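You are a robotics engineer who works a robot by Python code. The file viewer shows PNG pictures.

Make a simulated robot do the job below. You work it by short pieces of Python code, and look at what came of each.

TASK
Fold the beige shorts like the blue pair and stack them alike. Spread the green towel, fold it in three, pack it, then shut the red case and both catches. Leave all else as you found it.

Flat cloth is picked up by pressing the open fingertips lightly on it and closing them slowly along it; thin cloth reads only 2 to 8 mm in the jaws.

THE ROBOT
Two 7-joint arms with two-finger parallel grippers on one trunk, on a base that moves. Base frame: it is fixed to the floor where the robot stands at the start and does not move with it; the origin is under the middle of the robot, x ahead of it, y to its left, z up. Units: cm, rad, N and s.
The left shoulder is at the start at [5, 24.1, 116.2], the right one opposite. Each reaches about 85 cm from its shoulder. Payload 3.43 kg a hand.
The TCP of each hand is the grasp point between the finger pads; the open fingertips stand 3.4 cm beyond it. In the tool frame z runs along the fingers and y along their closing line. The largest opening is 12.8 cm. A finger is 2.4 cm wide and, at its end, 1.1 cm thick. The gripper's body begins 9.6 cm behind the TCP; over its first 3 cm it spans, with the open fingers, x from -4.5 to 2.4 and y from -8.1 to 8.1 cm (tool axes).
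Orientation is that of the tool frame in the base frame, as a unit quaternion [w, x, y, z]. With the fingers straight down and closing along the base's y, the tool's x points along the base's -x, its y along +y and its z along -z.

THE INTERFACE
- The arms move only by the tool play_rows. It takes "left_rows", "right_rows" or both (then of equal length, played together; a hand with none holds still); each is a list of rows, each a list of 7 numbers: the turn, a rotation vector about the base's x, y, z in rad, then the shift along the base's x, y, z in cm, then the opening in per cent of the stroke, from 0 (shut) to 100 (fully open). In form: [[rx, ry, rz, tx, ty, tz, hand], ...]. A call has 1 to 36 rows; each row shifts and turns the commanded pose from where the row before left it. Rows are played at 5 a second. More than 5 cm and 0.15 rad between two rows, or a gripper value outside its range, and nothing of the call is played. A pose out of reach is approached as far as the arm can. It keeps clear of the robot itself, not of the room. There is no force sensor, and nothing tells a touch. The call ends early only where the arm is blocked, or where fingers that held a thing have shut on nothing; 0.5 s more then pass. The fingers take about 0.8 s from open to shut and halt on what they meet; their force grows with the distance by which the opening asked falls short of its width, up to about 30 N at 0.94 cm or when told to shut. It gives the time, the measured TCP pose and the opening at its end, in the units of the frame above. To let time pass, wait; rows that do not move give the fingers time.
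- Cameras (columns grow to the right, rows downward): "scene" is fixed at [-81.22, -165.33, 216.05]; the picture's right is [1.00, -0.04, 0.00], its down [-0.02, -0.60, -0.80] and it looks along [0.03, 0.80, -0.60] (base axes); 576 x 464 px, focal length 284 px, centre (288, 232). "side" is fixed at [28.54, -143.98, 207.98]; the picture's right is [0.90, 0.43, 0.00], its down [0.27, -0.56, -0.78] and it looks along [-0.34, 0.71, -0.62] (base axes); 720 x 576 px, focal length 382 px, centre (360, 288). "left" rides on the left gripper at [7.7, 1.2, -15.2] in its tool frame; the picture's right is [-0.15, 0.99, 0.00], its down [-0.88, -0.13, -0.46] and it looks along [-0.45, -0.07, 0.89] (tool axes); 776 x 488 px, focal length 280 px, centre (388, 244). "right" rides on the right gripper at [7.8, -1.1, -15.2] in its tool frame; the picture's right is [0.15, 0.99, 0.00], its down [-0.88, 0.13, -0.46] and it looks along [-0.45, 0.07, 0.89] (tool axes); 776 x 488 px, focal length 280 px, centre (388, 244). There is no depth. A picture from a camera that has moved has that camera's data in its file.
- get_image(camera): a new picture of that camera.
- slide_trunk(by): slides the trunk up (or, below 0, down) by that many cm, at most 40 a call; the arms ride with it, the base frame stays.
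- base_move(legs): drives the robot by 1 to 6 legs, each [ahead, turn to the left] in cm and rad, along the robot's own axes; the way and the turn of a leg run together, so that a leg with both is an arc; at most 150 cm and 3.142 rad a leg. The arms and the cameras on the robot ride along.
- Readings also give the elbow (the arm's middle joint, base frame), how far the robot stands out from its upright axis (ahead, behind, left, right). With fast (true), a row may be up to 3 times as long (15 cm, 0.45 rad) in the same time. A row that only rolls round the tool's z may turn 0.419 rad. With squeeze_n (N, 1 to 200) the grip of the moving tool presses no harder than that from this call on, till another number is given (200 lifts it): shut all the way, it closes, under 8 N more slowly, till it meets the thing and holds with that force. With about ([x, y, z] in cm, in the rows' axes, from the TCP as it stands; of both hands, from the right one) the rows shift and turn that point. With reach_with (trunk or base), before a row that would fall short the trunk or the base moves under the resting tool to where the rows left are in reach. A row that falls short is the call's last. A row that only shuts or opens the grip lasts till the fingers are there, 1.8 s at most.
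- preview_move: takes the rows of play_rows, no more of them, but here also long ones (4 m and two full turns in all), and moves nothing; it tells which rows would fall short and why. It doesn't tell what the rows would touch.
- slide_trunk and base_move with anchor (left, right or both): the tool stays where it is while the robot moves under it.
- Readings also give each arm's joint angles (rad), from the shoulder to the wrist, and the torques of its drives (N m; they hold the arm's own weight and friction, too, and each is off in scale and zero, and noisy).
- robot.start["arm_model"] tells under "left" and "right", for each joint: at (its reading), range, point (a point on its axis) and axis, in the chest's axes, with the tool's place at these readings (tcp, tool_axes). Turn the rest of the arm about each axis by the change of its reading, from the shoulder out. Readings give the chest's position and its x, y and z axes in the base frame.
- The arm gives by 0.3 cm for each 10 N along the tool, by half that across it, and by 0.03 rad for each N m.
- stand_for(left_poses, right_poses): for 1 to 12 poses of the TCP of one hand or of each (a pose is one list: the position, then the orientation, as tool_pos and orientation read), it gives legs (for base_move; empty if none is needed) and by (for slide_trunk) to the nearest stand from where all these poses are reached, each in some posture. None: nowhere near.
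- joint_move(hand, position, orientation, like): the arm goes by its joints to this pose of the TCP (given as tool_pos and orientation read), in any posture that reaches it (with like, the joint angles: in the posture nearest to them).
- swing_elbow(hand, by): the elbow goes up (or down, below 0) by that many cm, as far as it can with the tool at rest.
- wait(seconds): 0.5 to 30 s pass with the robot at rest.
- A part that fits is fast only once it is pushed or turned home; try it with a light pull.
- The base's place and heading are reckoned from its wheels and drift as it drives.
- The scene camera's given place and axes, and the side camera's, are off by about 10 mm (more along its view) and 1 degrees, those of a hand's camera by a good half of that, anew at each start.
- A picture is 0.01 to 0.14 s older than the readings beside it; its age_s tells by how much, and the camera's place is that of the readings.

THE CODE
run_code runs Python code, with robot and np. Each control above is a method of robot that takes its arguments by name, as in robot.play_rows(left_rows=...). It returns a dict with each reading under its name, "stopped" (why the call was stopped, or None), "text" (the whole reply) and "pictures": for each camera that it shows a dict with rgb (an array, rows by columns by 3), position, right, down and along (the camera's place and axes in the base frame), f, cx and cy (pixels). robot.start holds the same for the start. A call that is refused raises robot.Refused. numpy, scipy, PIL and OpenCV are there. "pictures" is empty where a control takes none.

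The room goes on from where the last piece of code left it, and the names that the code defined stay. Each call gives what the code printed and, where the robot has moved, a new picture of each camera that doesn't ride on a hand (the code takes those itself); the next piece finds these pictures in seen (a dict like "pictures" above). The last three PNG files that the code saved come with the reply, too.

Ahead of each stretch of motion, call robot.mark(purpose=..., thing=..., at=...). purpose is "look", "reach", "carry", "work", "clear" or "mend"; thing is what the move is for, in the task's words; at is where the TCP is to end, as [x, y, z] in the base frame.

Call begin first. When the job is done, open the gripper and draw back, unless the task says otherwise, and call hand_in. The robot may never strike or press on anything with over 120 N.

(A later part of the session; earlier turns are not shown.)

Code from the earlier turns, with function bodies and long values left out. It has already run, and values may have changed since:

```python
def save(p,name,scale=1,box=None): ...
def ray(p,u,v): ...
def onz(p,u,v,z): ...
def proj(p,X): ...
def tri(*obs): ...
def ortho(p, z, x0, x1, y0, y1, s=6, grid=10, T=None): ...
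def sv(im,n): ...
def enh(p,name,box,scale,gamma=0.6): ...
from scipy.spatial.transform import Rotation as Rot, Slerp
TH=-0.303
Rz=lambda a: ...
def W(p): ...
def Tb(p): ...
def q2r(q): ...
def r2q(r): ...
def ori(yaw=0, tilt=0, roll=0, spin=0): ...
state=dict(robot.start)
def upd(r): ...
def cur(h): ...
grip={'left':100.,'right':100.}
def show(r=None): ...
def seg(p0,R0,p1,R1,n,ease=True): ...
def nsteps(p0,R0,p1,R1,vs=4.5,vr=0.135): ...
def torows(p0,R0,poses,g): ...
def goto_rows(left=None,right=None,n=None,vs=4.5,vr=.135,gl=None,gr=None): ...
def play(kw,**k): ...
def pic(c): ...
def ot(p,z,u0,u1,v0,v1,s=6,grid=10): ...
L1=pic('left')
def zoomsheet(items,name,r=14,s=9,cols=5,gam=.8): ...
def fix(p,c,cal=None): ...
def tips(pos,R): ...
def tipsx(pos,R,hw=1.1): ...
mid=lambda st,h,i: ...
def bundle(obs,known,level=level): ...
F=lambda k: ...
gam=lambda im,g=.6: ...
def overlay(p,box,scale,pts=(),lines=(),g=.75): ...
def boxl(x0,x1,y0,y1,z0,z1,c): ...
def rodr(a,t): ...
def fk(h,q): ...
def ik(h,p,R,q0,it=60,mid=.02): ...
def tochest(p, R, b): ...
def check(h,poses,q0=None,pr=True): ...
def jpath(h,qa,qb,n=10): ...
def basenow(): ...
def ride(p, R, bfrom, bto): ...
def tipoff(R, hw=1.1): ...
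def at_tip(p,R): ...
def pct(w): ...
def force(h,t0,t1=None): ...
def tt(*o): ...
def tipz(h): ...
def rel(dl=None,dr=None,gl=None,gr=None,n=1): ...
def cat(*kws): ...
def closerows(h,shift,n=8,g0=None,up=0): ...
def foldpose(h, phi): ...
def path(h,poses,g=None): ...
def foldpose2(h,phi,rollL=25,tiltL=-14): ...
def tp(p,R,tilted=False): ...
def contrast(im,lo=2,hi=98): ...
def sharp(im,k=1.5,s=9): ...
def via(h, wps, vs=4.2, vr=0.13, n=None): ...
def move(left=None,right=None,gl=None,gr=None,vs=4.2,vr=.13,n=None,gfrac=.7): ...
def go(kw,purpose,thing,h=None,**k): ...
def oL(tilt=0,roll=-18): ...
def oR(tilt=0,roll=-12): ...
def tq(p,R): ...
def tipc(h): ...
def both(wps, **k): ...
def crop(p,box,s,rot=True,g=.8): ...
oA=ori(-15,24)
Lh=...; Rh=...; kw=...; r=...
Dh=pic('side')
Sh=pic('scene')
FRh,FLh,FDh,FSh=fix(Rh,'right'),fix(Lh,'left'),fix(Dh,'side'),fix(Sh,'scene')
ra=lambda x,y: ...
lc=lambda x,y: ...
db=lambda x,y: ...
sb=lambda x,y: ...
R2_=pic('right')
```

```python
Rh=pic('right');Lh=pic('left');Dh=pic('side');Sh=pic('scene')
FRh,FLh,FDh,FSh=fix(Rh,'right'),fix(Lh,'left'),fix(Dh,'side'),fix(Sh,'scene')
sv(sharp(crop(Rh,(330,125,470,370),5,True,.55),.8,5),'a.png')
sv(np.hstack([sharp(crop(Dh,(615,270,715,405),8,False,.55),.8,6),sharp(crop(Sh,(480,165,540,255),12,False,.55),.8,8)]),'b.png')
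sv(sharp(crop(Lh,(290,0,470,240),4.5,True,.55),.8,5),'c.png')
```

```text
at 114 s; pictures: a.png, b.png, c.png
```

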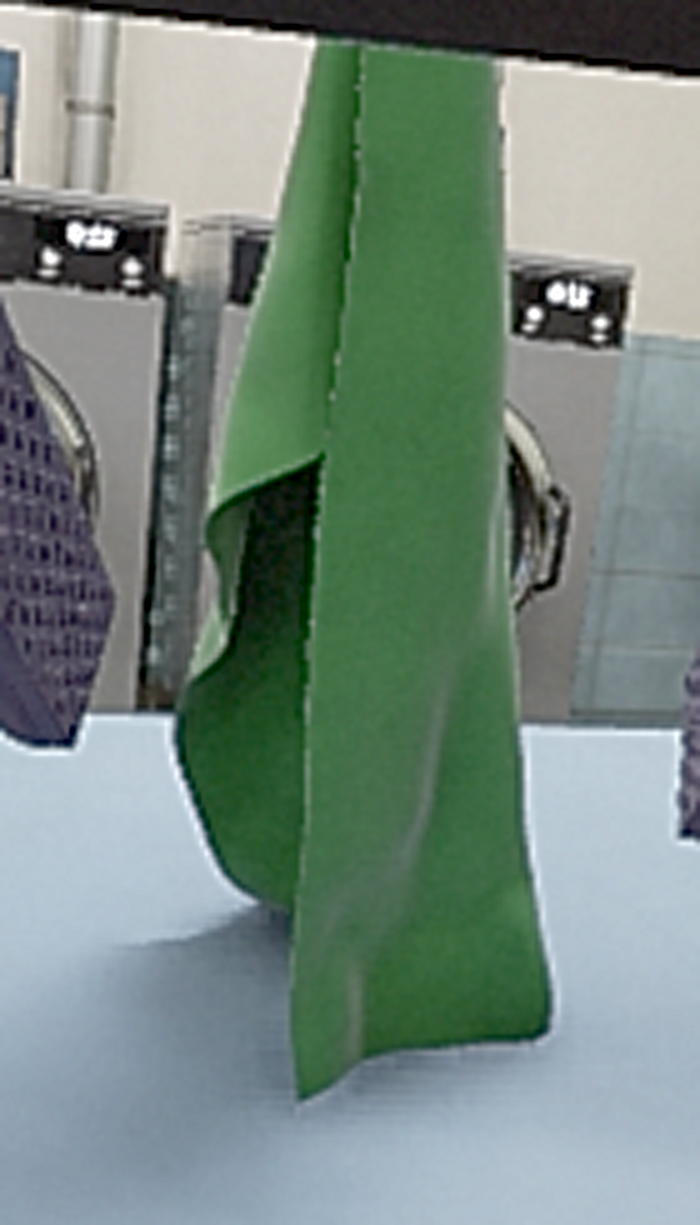

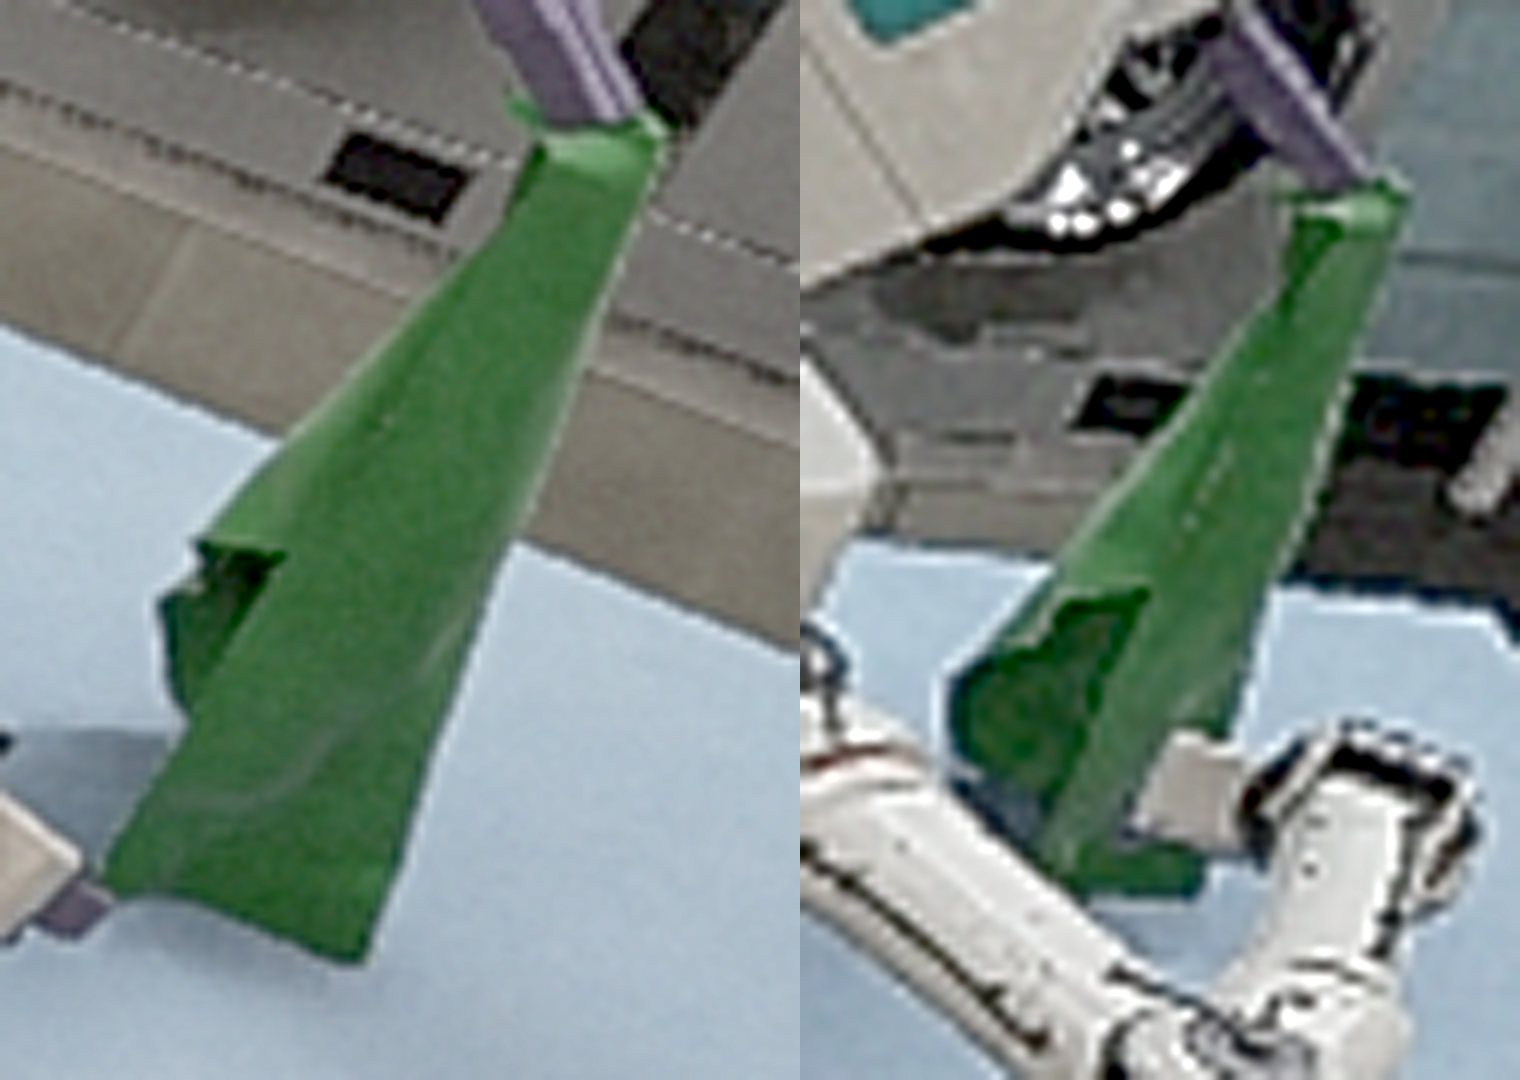

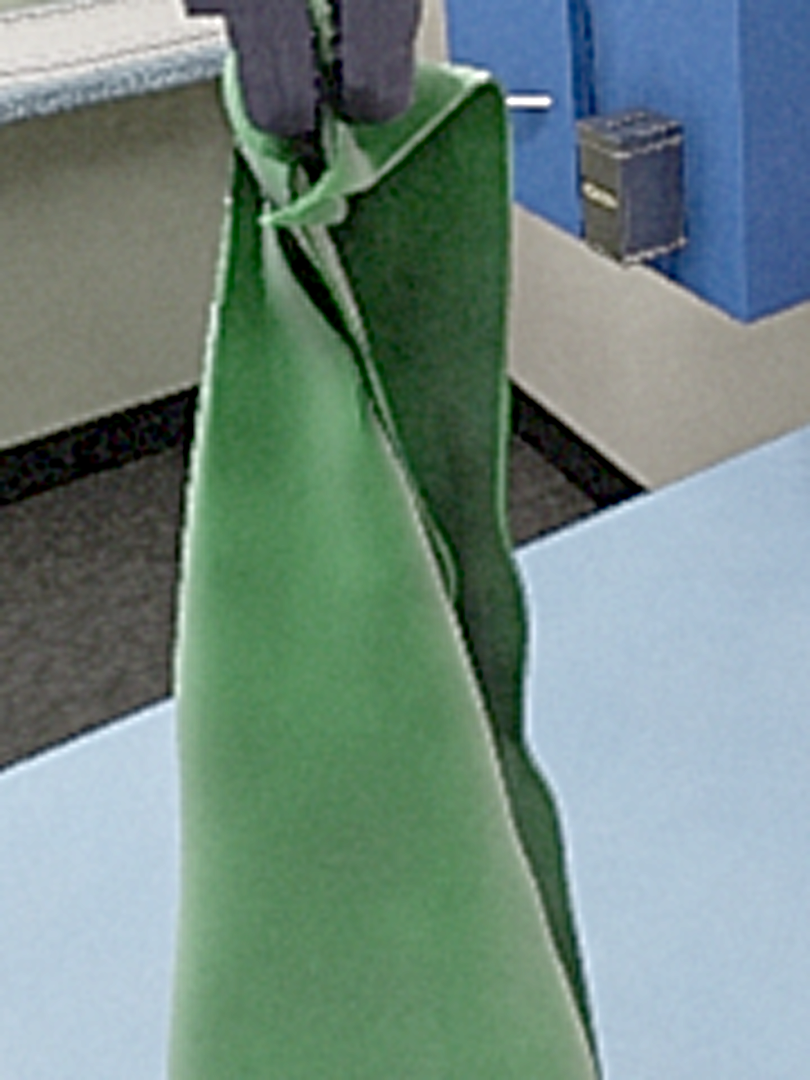

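```python
ra=lambda x,y:(FRh,470-x/5,370-y/5); lc=lambda x,y:(FLh,470-x/4.5,240-y/4.5); db=lambda x,y:(FDh,615+x/8,270+y/8); sb=lambda x,y:(FSh,480+(x-800)/12,165+y/12)
print('D',tt(ra(300,1102),db(105,893)),tt(ra(300,1102),db(100,900)))
print('kink',tt(ra(362,1058),db(180,893)))
print('far bottom',tt(ra(548,1036),db(365,965),sb(1200,893)))
def epi(o,p2,zs): # points along a ray at given heights, projected in another picture
    return [(z,Tb(onz(*o,z)).round(1),proj(p2,onz(*o,z))) for z in zs]
for o in(ra(300,1102),ra(293,1000),ra(305,780),ra(320,470)):
    for z,X,uv in epi(o,FDh,[79,80,81,82,83,85,88,90,92,98,100]):
        if 5<X[1]<30: print(z,X,((uv-[615,270])*8).round(0),((proj(FSh,W(X))-[480,165])*12+[800,0]).round(0))
    print()
```

```text
D (array([80.64, 22.77, 76.12]), [0.02, 0.02]) (array([80.42, 21.39, 76.89]), [0.14, 0.14])
kink (array([83.46, 24.78, 76.68]), [0.05, 0.05])
far bottom (array([91.39, 24.75, 77.89]), [0.49, 0.05, 0.47])
79 [79.6 18.4 79. ] [ 81. 897.] [1024.  917.]
80 [79.2 16.9 80. ] [ 72. 898.] [1031.  918.]
81 [78.8 15.4 81. ] [ 64. 899.] [1038.  920.]
82 [78.4 13.8 82. ] [ 55. 900.] [1046.  922.]
83 [78.1 12.3 83. ] [ 46. 901.] [1056.  924.]
85 [77.3  9.3 85. ] [ 27. 903.] [1071.  927.]

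79 [80.6 25.3 79. ] [141. 830.] [1009.  853.]
80 [80.2 23.5 80. ] [131. 832.] [1017.  857.]
81 [79.7 21.8 81. ] [120. 835.] [1023.  859.]
82 [79.3 20.  82. ] [110. 838.] [1032.  863.]
83 [78.9 18.3 83. ] [ 99. 841.] [1040.  866.]
85 [78.1 14.7 85. ] [ 77. 848.] [1058.  874.]
88 [76.8  9.4 88. ] [ 43. 857.] [1084.  885.]
90 [76.   5.9 90. ] [ 19. 864.] [1103.  893.]

88 [80.3 25.9 88. ] [214. 706.] [1064.  734.]
90 [79.1 20.6 90. ] [177. 726.] [1083.  755.]
92 [77.9 15.2 92. ] [137. 746.] [1104.  777.]

100 [ 79.5  24.9 100. ] [302. 542.] [1144.  581.]
at 114 s; pictures: none, as the robot has not moved
```

```python
kw=move(left=[tq([90,25,138],ori(-15,55))],right=[([76,2,111],ori(52,55))],vs=2.6)
r=go(kw,'work','green towel','left')
if r:
    upd(robot.wait(seconds=1.5))
    Ri=pic('right');Li=pic('left');Di=pic('side');Si=pic('scene')
    sv(sharp(crop(Ri,(250,30,550,370),3.5,True,.55),.8,5),'a.png')
    sv(np.hstack([sharp(crop(Di,(630,230,720,405),6,False,.55),.8,6),sharp(crop(Si,(490,145,560,250),10,False,.55),.8,8)]),'b.png')
    sv(sharp(crop(Li,(290,0,470,240),4.5,True,.55),.8,5),'c.png')
```

```text
left uvz [ 87.33  25.77 139.97] z-axis [ 0.79 -0.21 -0.57] y-axis [0.26 0.97 0.  ] w 0.28 elbow [ 51.  44. 133.] q [ 2.22  0.6  -1.32  1.24  1.62 -1.39  0.33]
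right uvz [ 75.93   2.08 111.  ] z-axis [ 0.51  0.64 -0.57] y-axis [-0.79  0.62 -0.  ] w 7.92 elbow [ 64. -43. 123.] q [ 1.9   0.93 -1.6   2.38  1.13 -0.92  0.98]
base uv [31.8 -0.3] hd 0.17 chest z 116.77 t 115.8
at 117 s; pictures: scene, side, a.png, b.png, c.png
```

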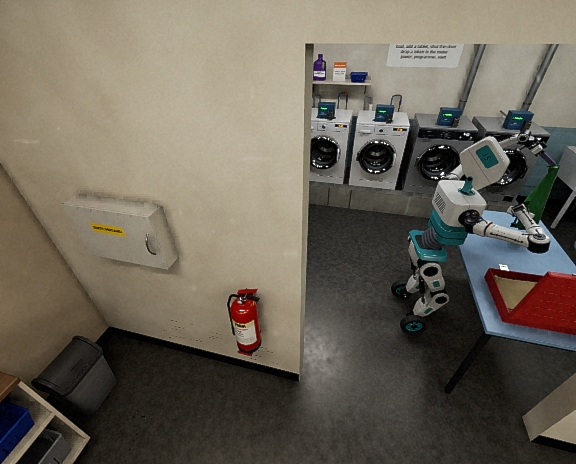

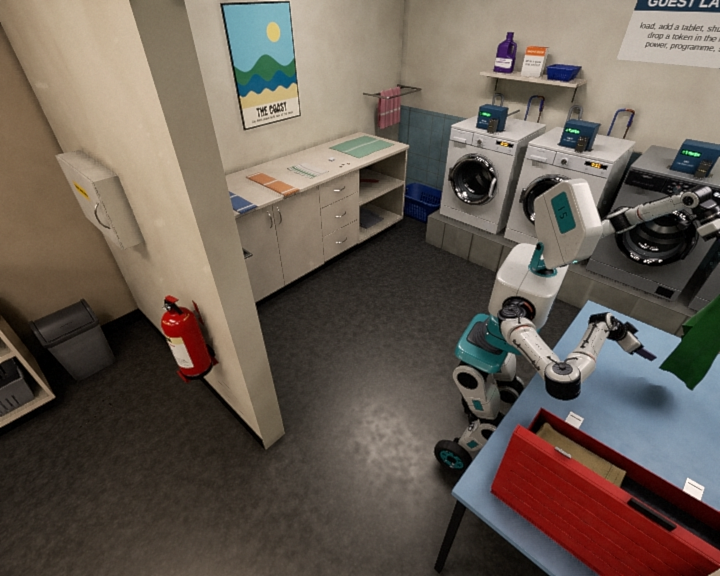

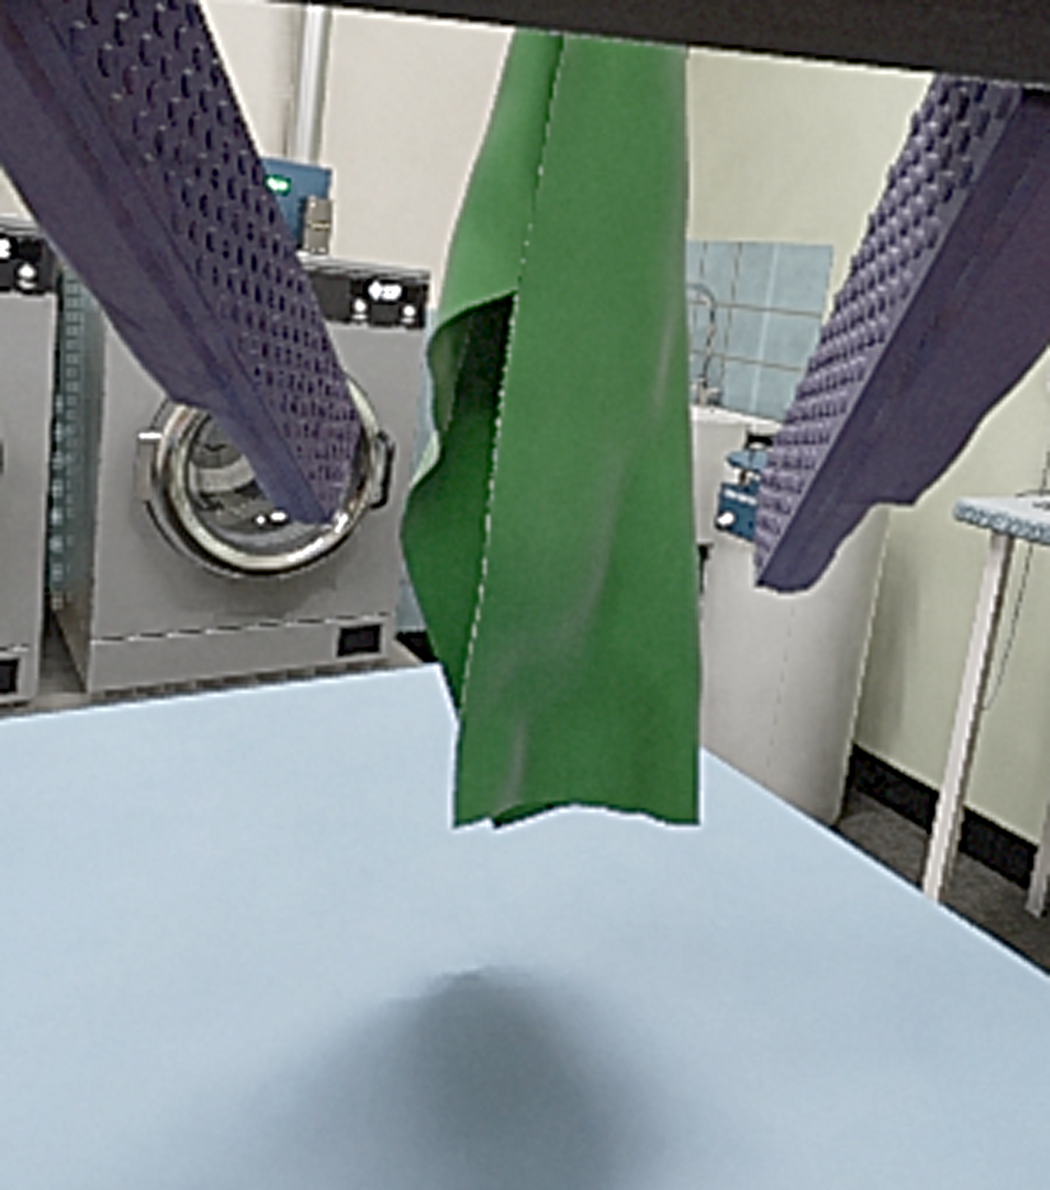

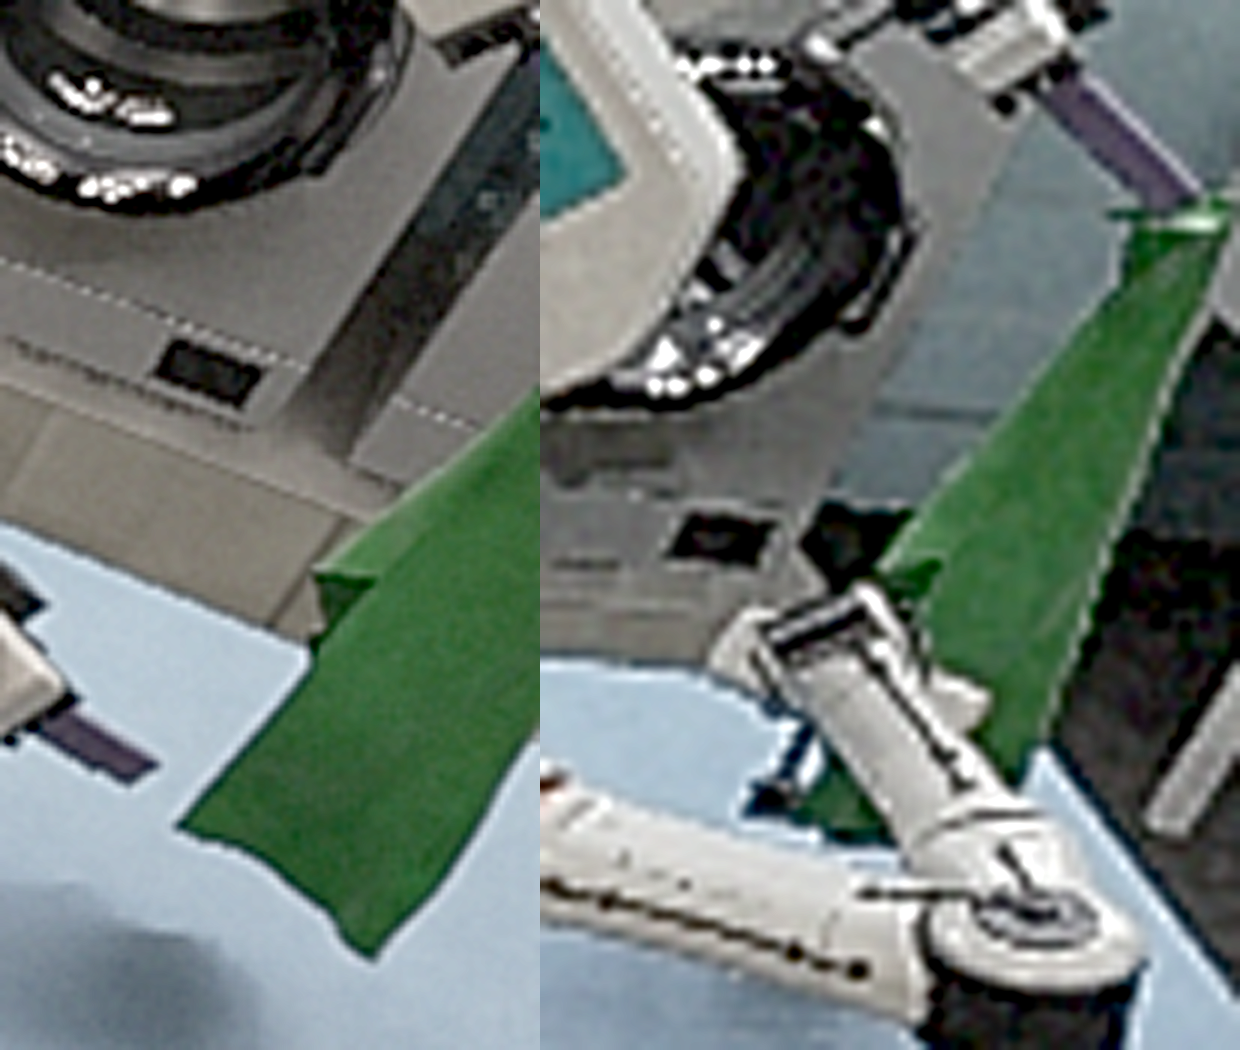

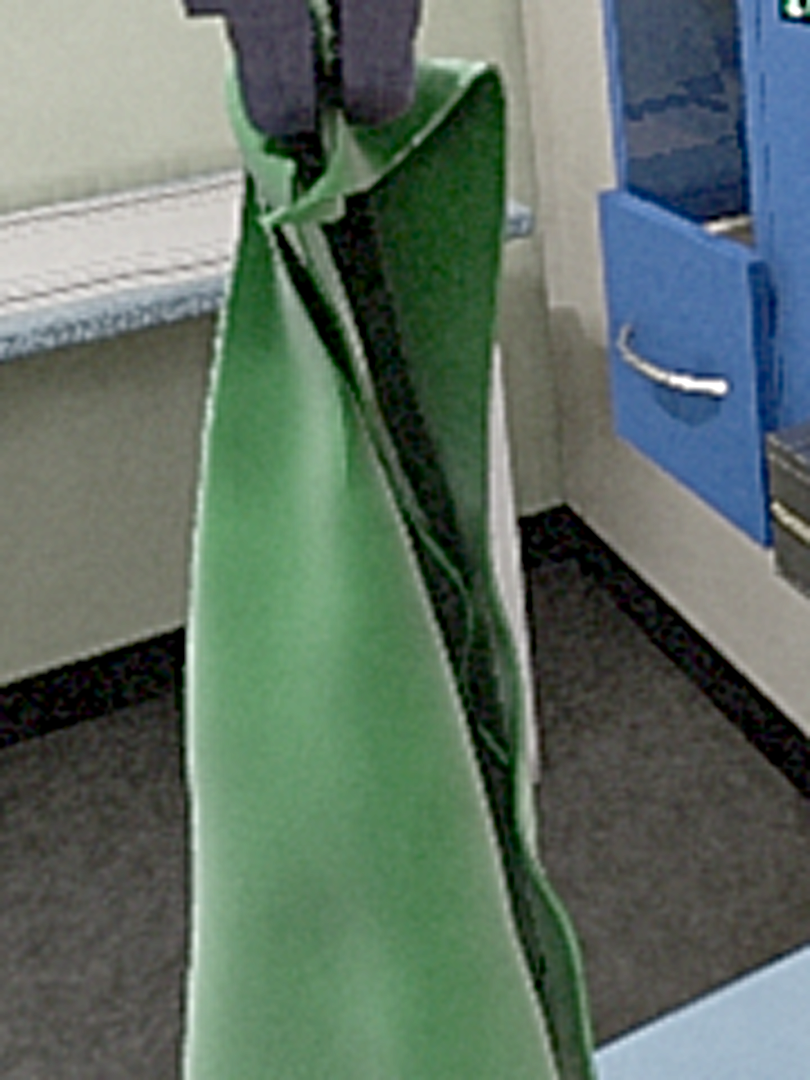

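```python
Ri=pic('right');Di=pic('side')
FRi,FDi=fix(Ri,'right'),fix(Di,'side')
def green(p):
    a=np.asarray(p['rgb']).astype(int);return (a[...,1]>a[...,0]*1.25+4)&(a[...,1]>a[...,2]*1.25+4)
ra=lambda x,y:(FRi,550-x/3.5,370-y/3.5); db=lambda x,y:(FDi,630+x/6,230+y/6)
zoomsheet([('D',*ra(455,826)),('D',*db(178,825)),('f',*ra(700,823)),('f',*db(372,960))],'a.png',cols=4,r=18,gam=.6)
print('D',tt(ra(455,826),db(178,825)));print('far',tt(ra(700,823),db(372,960)));print('kink',tt(ra(505,815),db(235,845)))
print('edge up',tt(ra(515,292),db(380,580)))
print(tt((fix(L1,'left'),0,0),(FRi,0,0)) if 0 else '')
print('check side/odometry, right tip:',proj(FDi,W(tipc('right'))+cur('right')[1].apply([0,-4,0])),(630+145/6,230+777/6))
```

```text
D (array([86.3 , 21.26, 90.97]), [0.14, 0.14])
far (array([97.65, 18.64, 89.99]), [0.05, 0.05])
kink (array([89.46, 22.55, 90.25]), [0.29, 0.29])
edge up (array([ 87.28,  22.75, 112.72]), [0.06, 0.06])

check side/odometry, right tip: [652.31630791 356.87129075] (654.1666666666666, 359.5)
at 120 s; pictures: a.png
```

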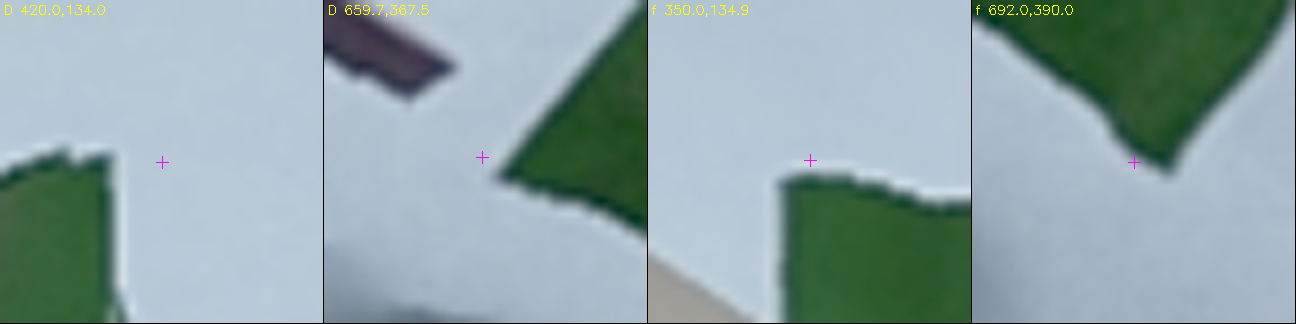

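```python
Dc,e=tt((FRi,414.5,133.3),(FDi,661.5,369.5));print(Dc,e,tt((FRi,347,137),(FDi,696,391.5)))
oD=ori(15,70);fD=Tb(oD.apply([0,0,1]))
tipD=Dc+np.array([2.7,.8,2.0])
kw=move(right=[tq([79,12,101],ori(35,63)),tq(tipD-7*fD,oD)],gr=pct(5.5),vs=3.5)
r=go(kw,'reach','green towel')
Rj=pic('right');Dj=pic('side');FRj,FDj=fix(Rj,'right'),fix(Dj,'side')
sv(overlay(FRj,(238,60,538,360),3.5,pts=[(W(Dc),'D'),(W(tipD),'tip')],g=.6)[::-1,::-1].copy(),'a.png')
sv(overlay(FDj,(600,300,720,420),7,pts=[(W(Dc),'D'),(W(tipD),'tip')],g=.6),'b.png')
```

```text
[87.07 20.93 90.8 ] [0.07, 0.07] (array([98.92, 19.26, 89.7 ]), [0.01, 0.01])
left uvz [ 87.34  25.74 139.96] z-axis [ 0.79 -0.21 -0.57] y-axis [0.26 0.97 0.  ] w 0.28 elbow [ 50.  44. 133.] q [ 2.22  0.6  -1.33  1.25  1.63 -1.38  0.33]
right uvz [80.27 19.21 96.35] z-axis [ 0.91  0.24 -0.35] y-axis [-0.26  0.97  0.  ] w 5.62 elbow [ 70. -14. 111.] q [ 1.4  -0.08 -1.82  1.73  0.17 -1.67  1.83]
base uv [31.8 -0.3] hd 0.17 chest z 116.84 t 122.8
at 123 s; pictures: scene, side, a.png, b.png
```

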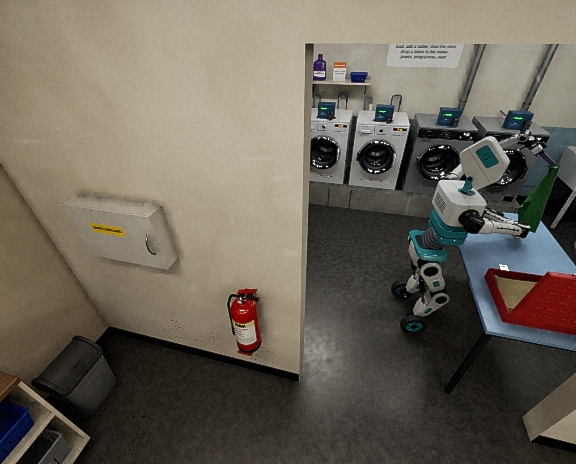

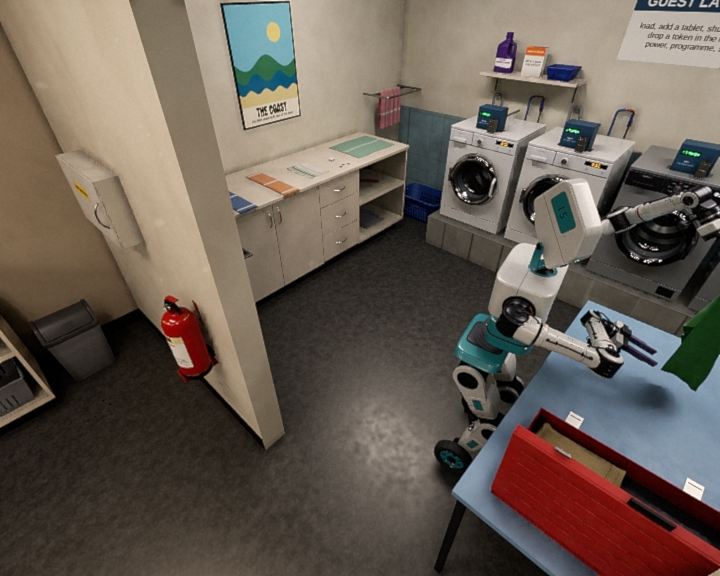

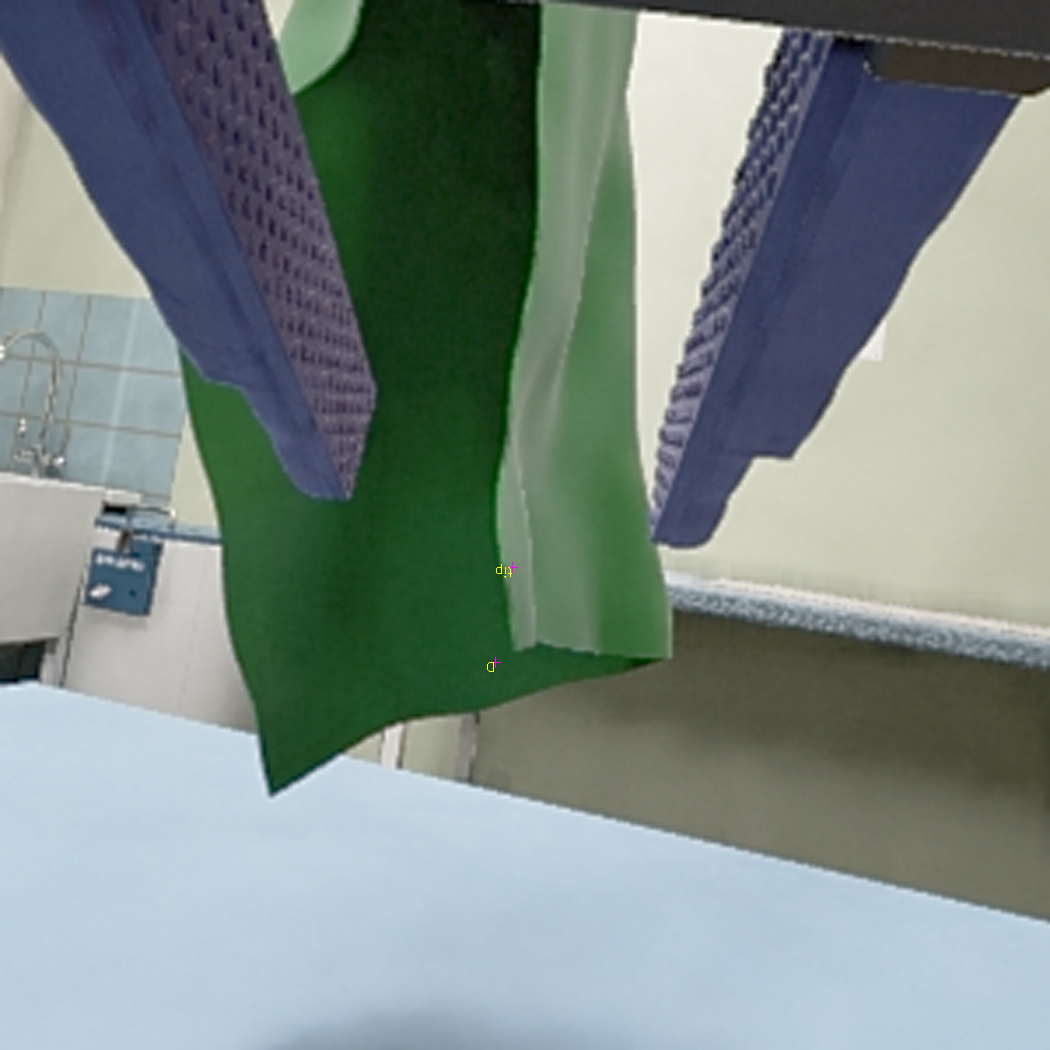

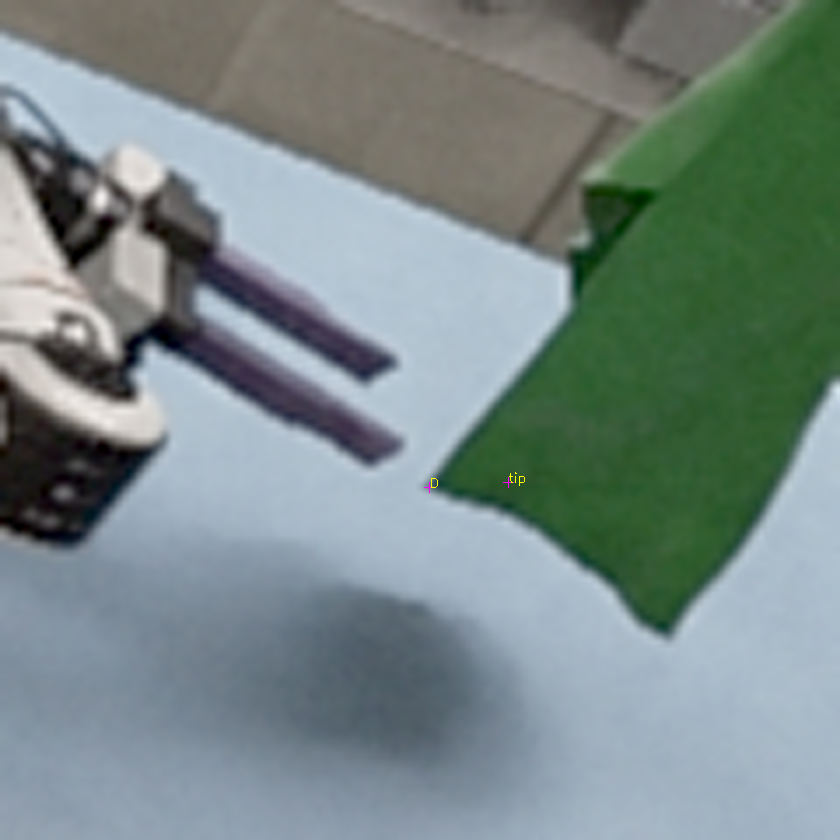

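```python
oj=(FRj,538-518/3.5,360-651/3.5)
X1,e1=tt(oj,(FRi,414.5,133.3));X2,e2=tt(oj,(FDj,600+431/7,300+486/7));print(X1,e1,X2,e2)
print('C',Tb(onz(FRj,538-272/3.5,360-797/3.5,83)))
Dc=(X1+X2)/2;tipD=Dc+np.array([2.7,.6,1.9])
kw=move(right=[tq(tipD,oD)],vs=2.0)
kw=cat(kw,{'right_rows':[[0,0,0,0,0,0,g] for g in(pct(4),pct(2.5),pct(1),0,0)]})
r=go(kw,'reach','green towel')
Rk=pic('right');Dk=pic('side')
sv(crop(Rk,(238,60,538,360),3.5,True,.6),'a.png');sv(overlay(fix(Dk,'side'),(600,300,720,420),7,g=.6),'b.png')
```

```text
[86.72 20.32 91.17] [0.03, 0.03] [87.01 20.48 91.21] [0.07, 0.07]
C [97.58111512 32.06206279 83.        ]
left uvz [ 87.34  25.76 139.96] z-axis [ 0.79 -0.21 -0.57] y-axis [0.26 0.97 0.  ] w 0.28 elbow [ 50.  43. 133.] q [ 2.23  0.59 -1.33  1.22  1.63 -1.39  0.32]
right uvz [86.54 20.12 94.3 ] z-axis [ 0.91  0.25 -0.34] y-axis [-0.26  0.97  0.  ] w 0.23 elbow [ 70. -14. 110.] q [ 1.39 -0.06 -1.83  1.53  0.15 -1.46  1.8 ]
base uv [31.8 -0.3] hd 0.17 chest z 116.26 t 131.3
at 131 s; pictures: scene, side, a.png, b.png
```

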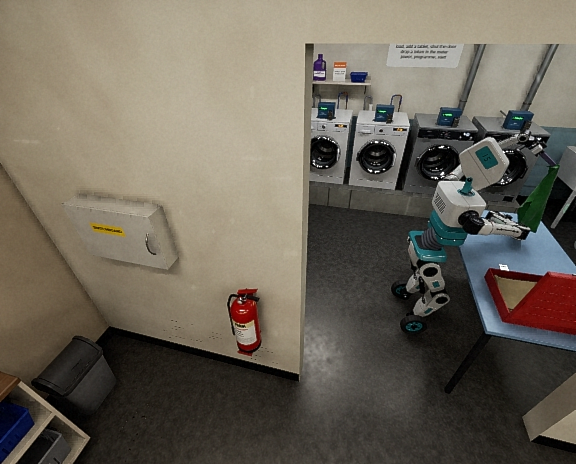

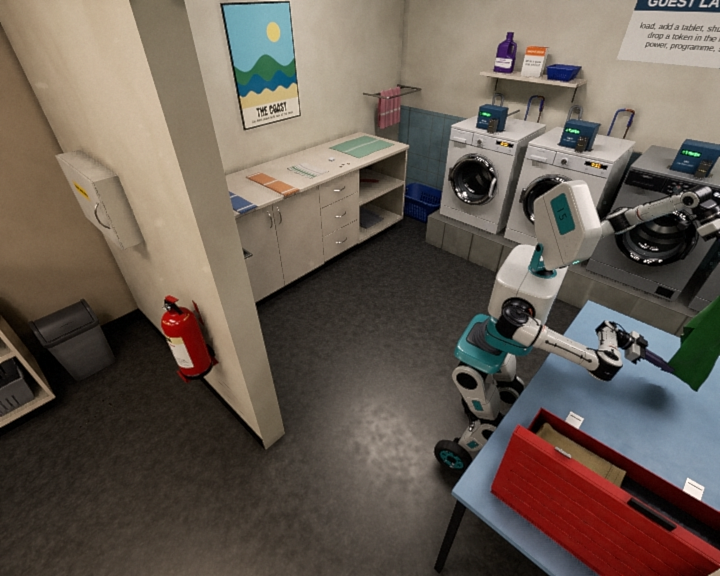

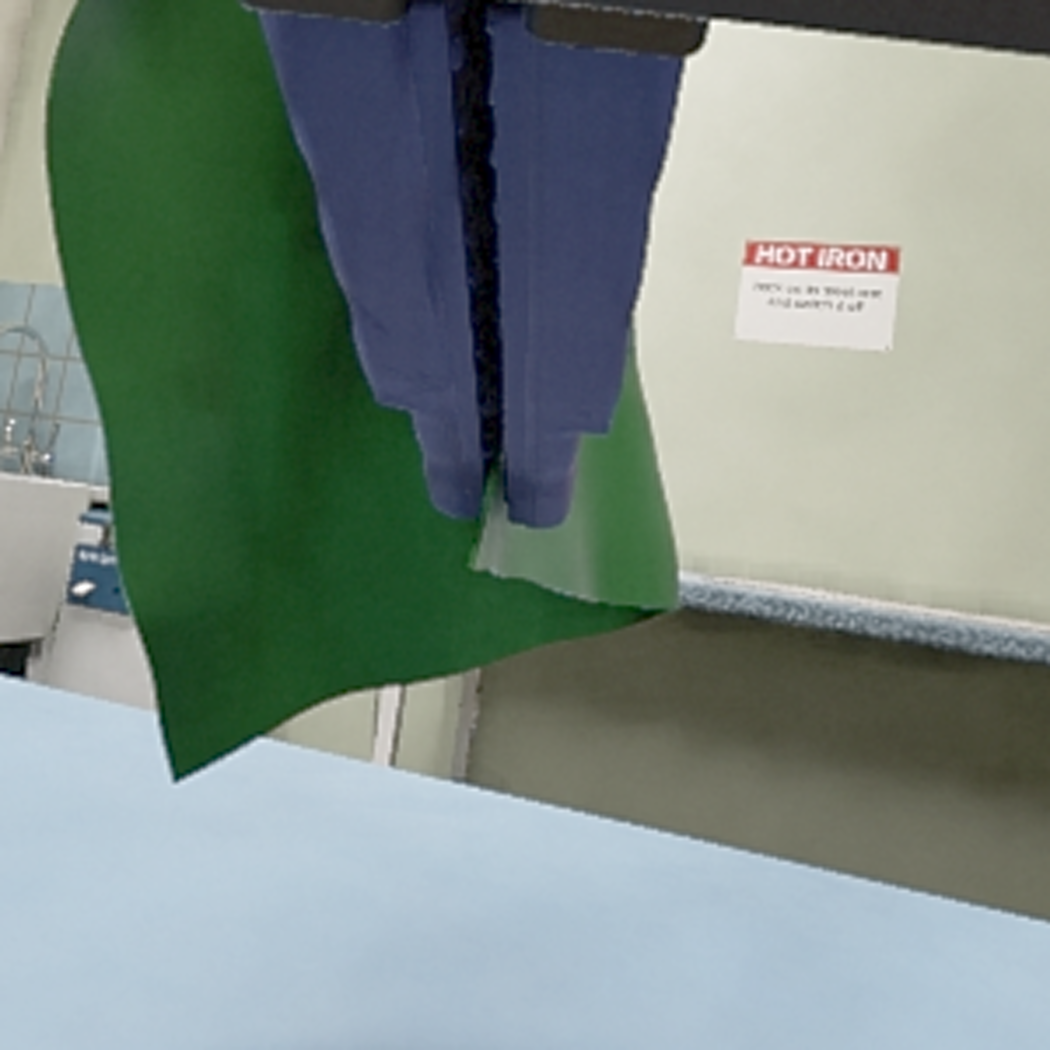

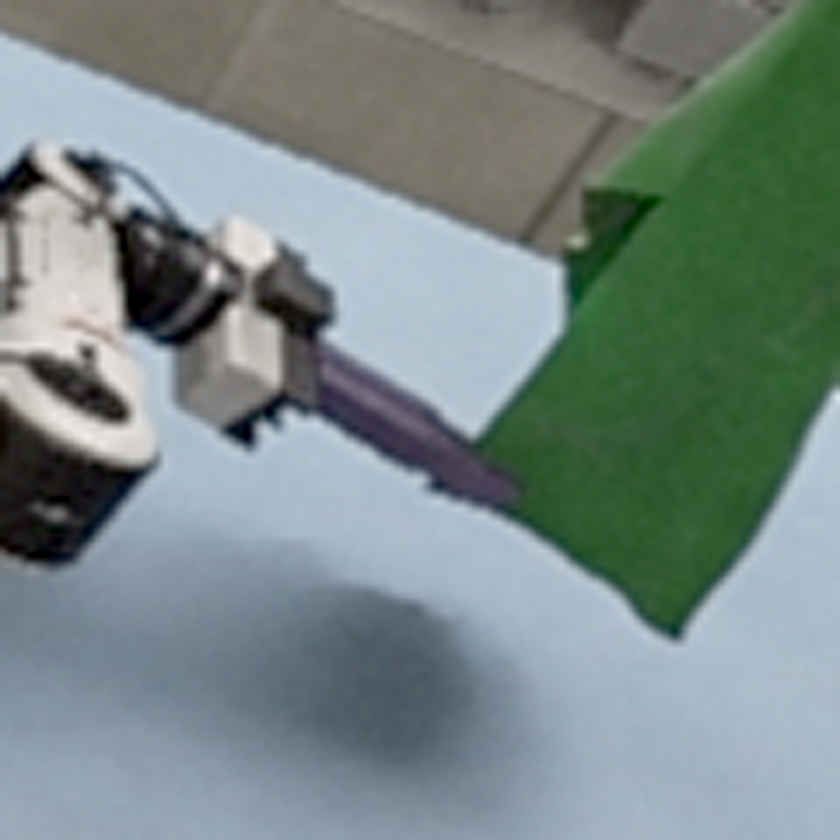

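```python
def fromaxes(z,y):
    z=np.array(z,float);z/=np.linalg.norm(z);y=np.array(y,float);y-=z*(y@z);y/=np.linalg.norm(y)
    return Rz(TH)*Rot.from_matrix(np.stack([np.cross(y,z),y,z],1))
def oDgrip(A,D,theta,tw=0):
    l=np.array(A,float)-D;l/=np.linalg.norm(l)
    n=np.cross(l,[0,0,1.]);n/=np.linalg.norm(n);s=np.cross(l,n)
    if s[2]>0:s=-s
    th=np.radians(theta);s,n=s*np.cos(th)+n*np.sin(th),n*np.cos(th)-s*np.sin(th);a=np.radians(20+tw)
    return fromaxes(np.cos(a)*s-np.sin(a)*l,-n)
WA=[([88,33,137],ori(-22,50)),([82,41,130],ori(-25,40)),([72,43,120],ori(-10,25)),([62,36,115],ori(10,10)),([57.5,27,112],ori(25,2))]
WD=[[90,12,99],[91,5,108],[94,5,116],[99,13,115],[101.7,24,112]]
OD=[fromaxes([.8,.25,-.55],[-.55,.75,-.3]),None,None,None,None]
for i in range(1,5): OD[i]=oDgrip(WA[i][0],WD[i],[0,25,25,30,33][i],[0,0,0,8,15][i])
OD[0]=Slerp([0,1],Rot.concatenate([cur('right')[1],OD[1]]))(.42)
for a,d,o in zip(WA,WD,OD): print(round(np.linalg.norm(np.array(a[0])-d),1),Tb(o.apply([0,0,1])).round(2),Tb(o.apply([0,1,0])).round(2))
b=basenow()
EA=[([57.5,20,103],ori(25,0)),([57.5,10,92],ori(25,-3)),([57.5,0,80],ori(25,-5))]
ED=[([102,20,103],oDgrip([57,0,0],[102,0,0],35,13)),([102,10,92],oDgrip([57,0,0],[102,0,0],35,6)),([102,0,80],oDgrip([57,0,0],[102,0,0],35,3))]
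check('left',[(*tq(*w),b) for w in WA+EA],state['left_joint angles'])
check('right',[(*tq(p,o),b) for p,o in list(zip(WD,OD))+ED],state['right_joint angles'])
pv=cat(path('left',[tq(*w) for w in WA+EA]),path('right',[tq(p,o) for p,o in list(zip(WD,OD))+ED]))
print(robot.preview_move(**pv)['text'])
```

```text
43.5 [ 0.7   0.39 -0.6 ] [-0.65  0.7  -0.31]
43.1 [ 0.35  0.23 -0.91] [-0.93 -0.01 -0.36]
44.1 [ 0.48 -0.03 -0.88] [-0.8  -0.42 -0.42]
43.6 [ 0.63  0.13 -0.76] [-0.46 -0.74 -0.5 ]
44.3 [ 0.6   0.41 -0.69] [-0.06 -0.84 -0.54]
l [ 86.  34. 139.] (31.78, -0.32, 9.74, 116.26) err 0.0 q [ 2.21  0.67 -1.28  1.03  1.76 -1.54 -0.04] elb [ 49.  45. 132.] wr(chest) [43. 34. 38.] d 55
l [ 80.  42. 133.] (31.78, -0.32, 9.74, 116.26) err 0.0 q [ 2.25  0.89 -1.45  1.12  1.9  -1.66 -0.21] elb [ 45.  50. 130.] wr(chest) [42. 42. 34.] d 54
l [ 71.  43. 123.] (31.78, -0.32, 9.74, 116.26) err 0.0 q [ 2.38  1.15 -1.66  1.62  1.88 -1.76  0.2 ] elb [ 38.  53. 127.] wr(chest) [36. 40. 28.] d 45
l [ 61.  36. 118.] (31.78, -0.32, 9.74, 116.26) err 0.0 q [ 2.58  1.12 -1.86  1.97  2.08 -1.86  0.87] elb [ 36.  52. 129.] wr(chest) [31. 31. 25.] d 37
l [ 57.  27. 115.] (31.78, -0.32, 9.74, 116.26) err 0.0 q [ 2.47  0.98 -1.74  2.13  2.27 -1.79  1.45] elb [ 40.  51. 131.] wr(chest) [29. 22. 23.] d 33
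l [ 58.  20. 106.] (31.78, -0.32, 9.74, 116.26) err 0.0 q [ 2.16  0.82 -1.64  2.29  2.11 -1.58  1.73] elb [ 48.  48. 129.] wr(chest) [29. 16. 14.] d 29
l [58. 10. 95.] (31.78, -0.32, 9.74, 116.26) err 0.0 q [ 1.85  0.44 -1.72  2.26  1.8  -1.36  2.04] elb [ 58.  40. 124.] wr(chest) [28.  6.  3.] d 30
l [58.  0. 83.] (31.78, -0.32, 9.74, 116.26) err 0.0 q [ 1.42  0.1  -1.77  1.98  1.42 -1.39  2.16] elb [ 63.  31. 111.] wr(chest) [28. -3. -9.] d 37
r [ 88.  11. 101.] (31.78, -0.32, 9.74, 116.26) err 0.0 q [ 1.58  0.4  -1.61  1.88  0.67 -1.21  0.94] elb [ 71. -29. 116.] wr(chest) [39. -5. -1.] d 39
r [ 90.   4. 111.] (31.78, -0.32, 9.74, 116.26) err 0.0 q [ 1.91  0.39 -1.54  1.41  1.6  -1.42 -0.4 ] elb [ 70. -28. 126.] wr(chest) [49. -9. 16.] d 49
r [ 92.   5. 119.] (31.78, -0.32, 9.74, 116.26) err 0.0 q [ 2.12  0.1  -1.7   1.04  1.62 -1.59 -0.92] elb [ 67. -20. 132.] wr(chest) [50. -2. 23.] d 55
r [ 97.  13. 118.] (31.78, -0.32, 9.74, 116.26) err 0.0 q [ 1.96 -0.   -1.56  0.95  1.32 -1.39 -1.3 ] elb [ 69. -16. 128.] wr(chest) [51.  1. 19.] d 56
r [100.  23. 114.] (31.78, -0.32, 9.74, 116.26) err 0.0 q [ 1.8  -0.19 -1.43  0.63  1.28 -1.07 -1.83] elb [ 68. -11. 123.] wr(chest) [55.  4. 14.] d 59
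r [100.  18. 105.] (31.78, -0.32, 9.74, 116.26) err 0.0 q [ 1.59  0.07 -1.41  0.98  1.18 -0.96 -1.8 ] elb [ 71. -18. 117.] wr(chest) [56. -2.  5.] d 56
r [101.   8.  95.] (31.78, -0.32, 9.74, 116.26) err 0.0 q [ 1.37  0.36 -1.36  1.16  1.27 -0.88 -2.02] elb [ 71. -27. 111.] wr(chest) [ 57. -13.  -4.] d 53
r [101.  -2.  83.] (31.78, -0.32, 9.74, 116.26) err 0.0 q [ 1.14  0.53 -1.33  1.12  1.43 -0.73 -2.38] elb [ 68. -33. 105.] wr(chest) [ 56. -24. -16.] d 54
every row is in reach
at 131 s; pictures: scene, side
```

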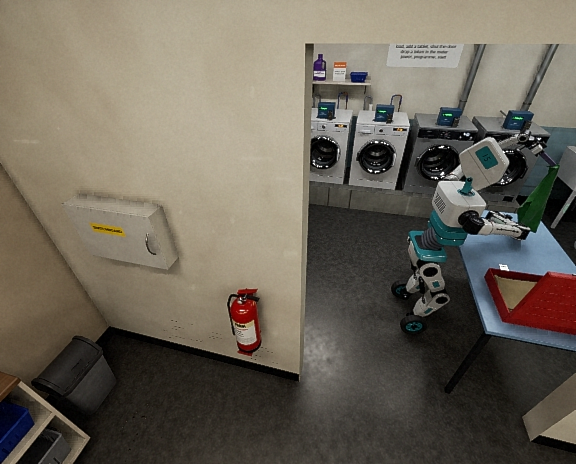

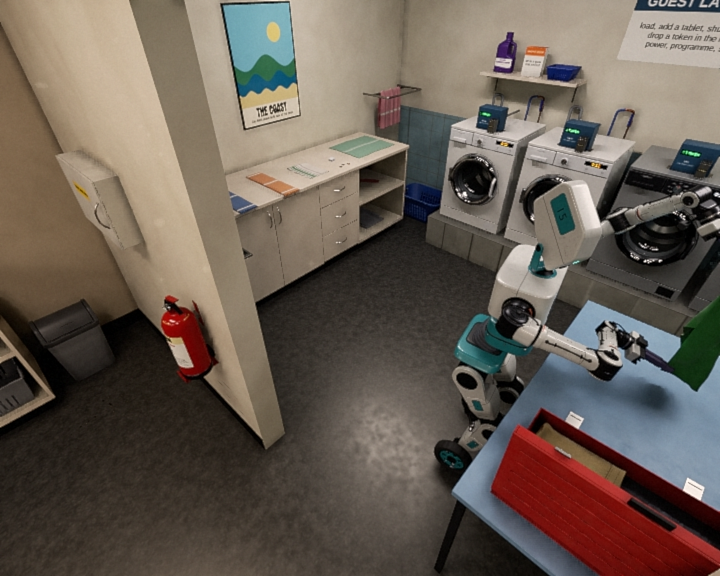

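```python
from scipy.interpolate import CubicSpline,PchipInterpolator
def move2(WL,WR,vs=3.5,vr=.12,gl=None,gr=None,pch=True):
    # waypoints are fingertip positions with orientations; both hands share one parameter
    A=[(tipc('left'),cur('left')[1])]+list(WL);B=[(tipc('right'),cur('right')[1])]+list(WR)
    d=[max(max(np.linalg.norm(np.array(X[i+1][0],float)-X[i][0])/vs,(X[i+1][1]*X[i][1].inv()).magnitude()/vr) for X in(A,B)) for i in range(len(WL))]
    s=np.r_[0,np.cumsum(d)];n=int(np.ceil(s[-1]*1.2))
    t=np.arange(1,n+1)/n;t=np.minimum(1,.6*t+.4*(3*t*t-2*t**3))*s[-1]
    out={};pp=[]
    for h,X,g in(('left',A,gl),('right',B,gr)):
        f=(PchipInterpolator if pch else CubicSpline)(s,np.array([x[0] for x in X],float));sl=Slerp(s,Rot.concatenate([x[1] for x in X]))
        g=grip[h] if g is None else g
        out.update(path(h,[tq(f(x),sl(x)) for x in t],grip[h]+(g-grip[h])*np.clip(np.arange(1,n+1)/(.7*n),0,1)));pp.append(f(t))
    sep=np.linalg.norm(pp[0]-pp[1],axis=1);print('rows',n,'sep',sep.min().round(1),sep.max().round(1))
    return out
kw=move2(WA,list(zip(WD,OD)),vs=3.6,vr=.118)
A_=np.vstack(list(kw.values()));print(np.linalg.norm(A_[:,:3],axis=1).max(),np.linalg.norm(A_[:,3:6],axis=1).max())
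if len(kw['left_rows'])<=36:
    r=go(kw,'work','green towel')
    if r:
        Lk=pic('left');Rk=pic('right');save(Lk,'l.png',1.3);save(Rk,'r.png',1.3)
        sv(np.hstack([crop(pic('side'),(570,250,720,430),5,False,.65),crop(pic('scene'),(466,170,566,270),9,False,.65)]),'b.png')
```

```text
rows 30 sep 41.9 44.7
0.11707100016787222 3.3868870555909565
left uvz [ 57.44  26.89 115.41] z-axis [ 0.03  0.02 -1.  ] y-axis [-0.42  0.91  0.  ] w 0.28 elbow [ 42.  51. 129.] q [ 2.28  0.97 -1.52  2.12  2.24 -1.87  1.52]
right uvz [ 99.58  22.64 114.3 ] z-axis [ 0.61  0.41 -0.68] y-axis [-0.05 -0.84 -0.54] w 0.23 elbow [ 68. -11. 125.] q [ 1.88 -0.18 -1.67  0.65  1.51 -0.98 -1.8 ]
base uv [31.8 -0.3] hd 0.17 chest z 116.24 t 137.8
at 139 s; pictures: scene, side, l.png, r.png, b.png
```

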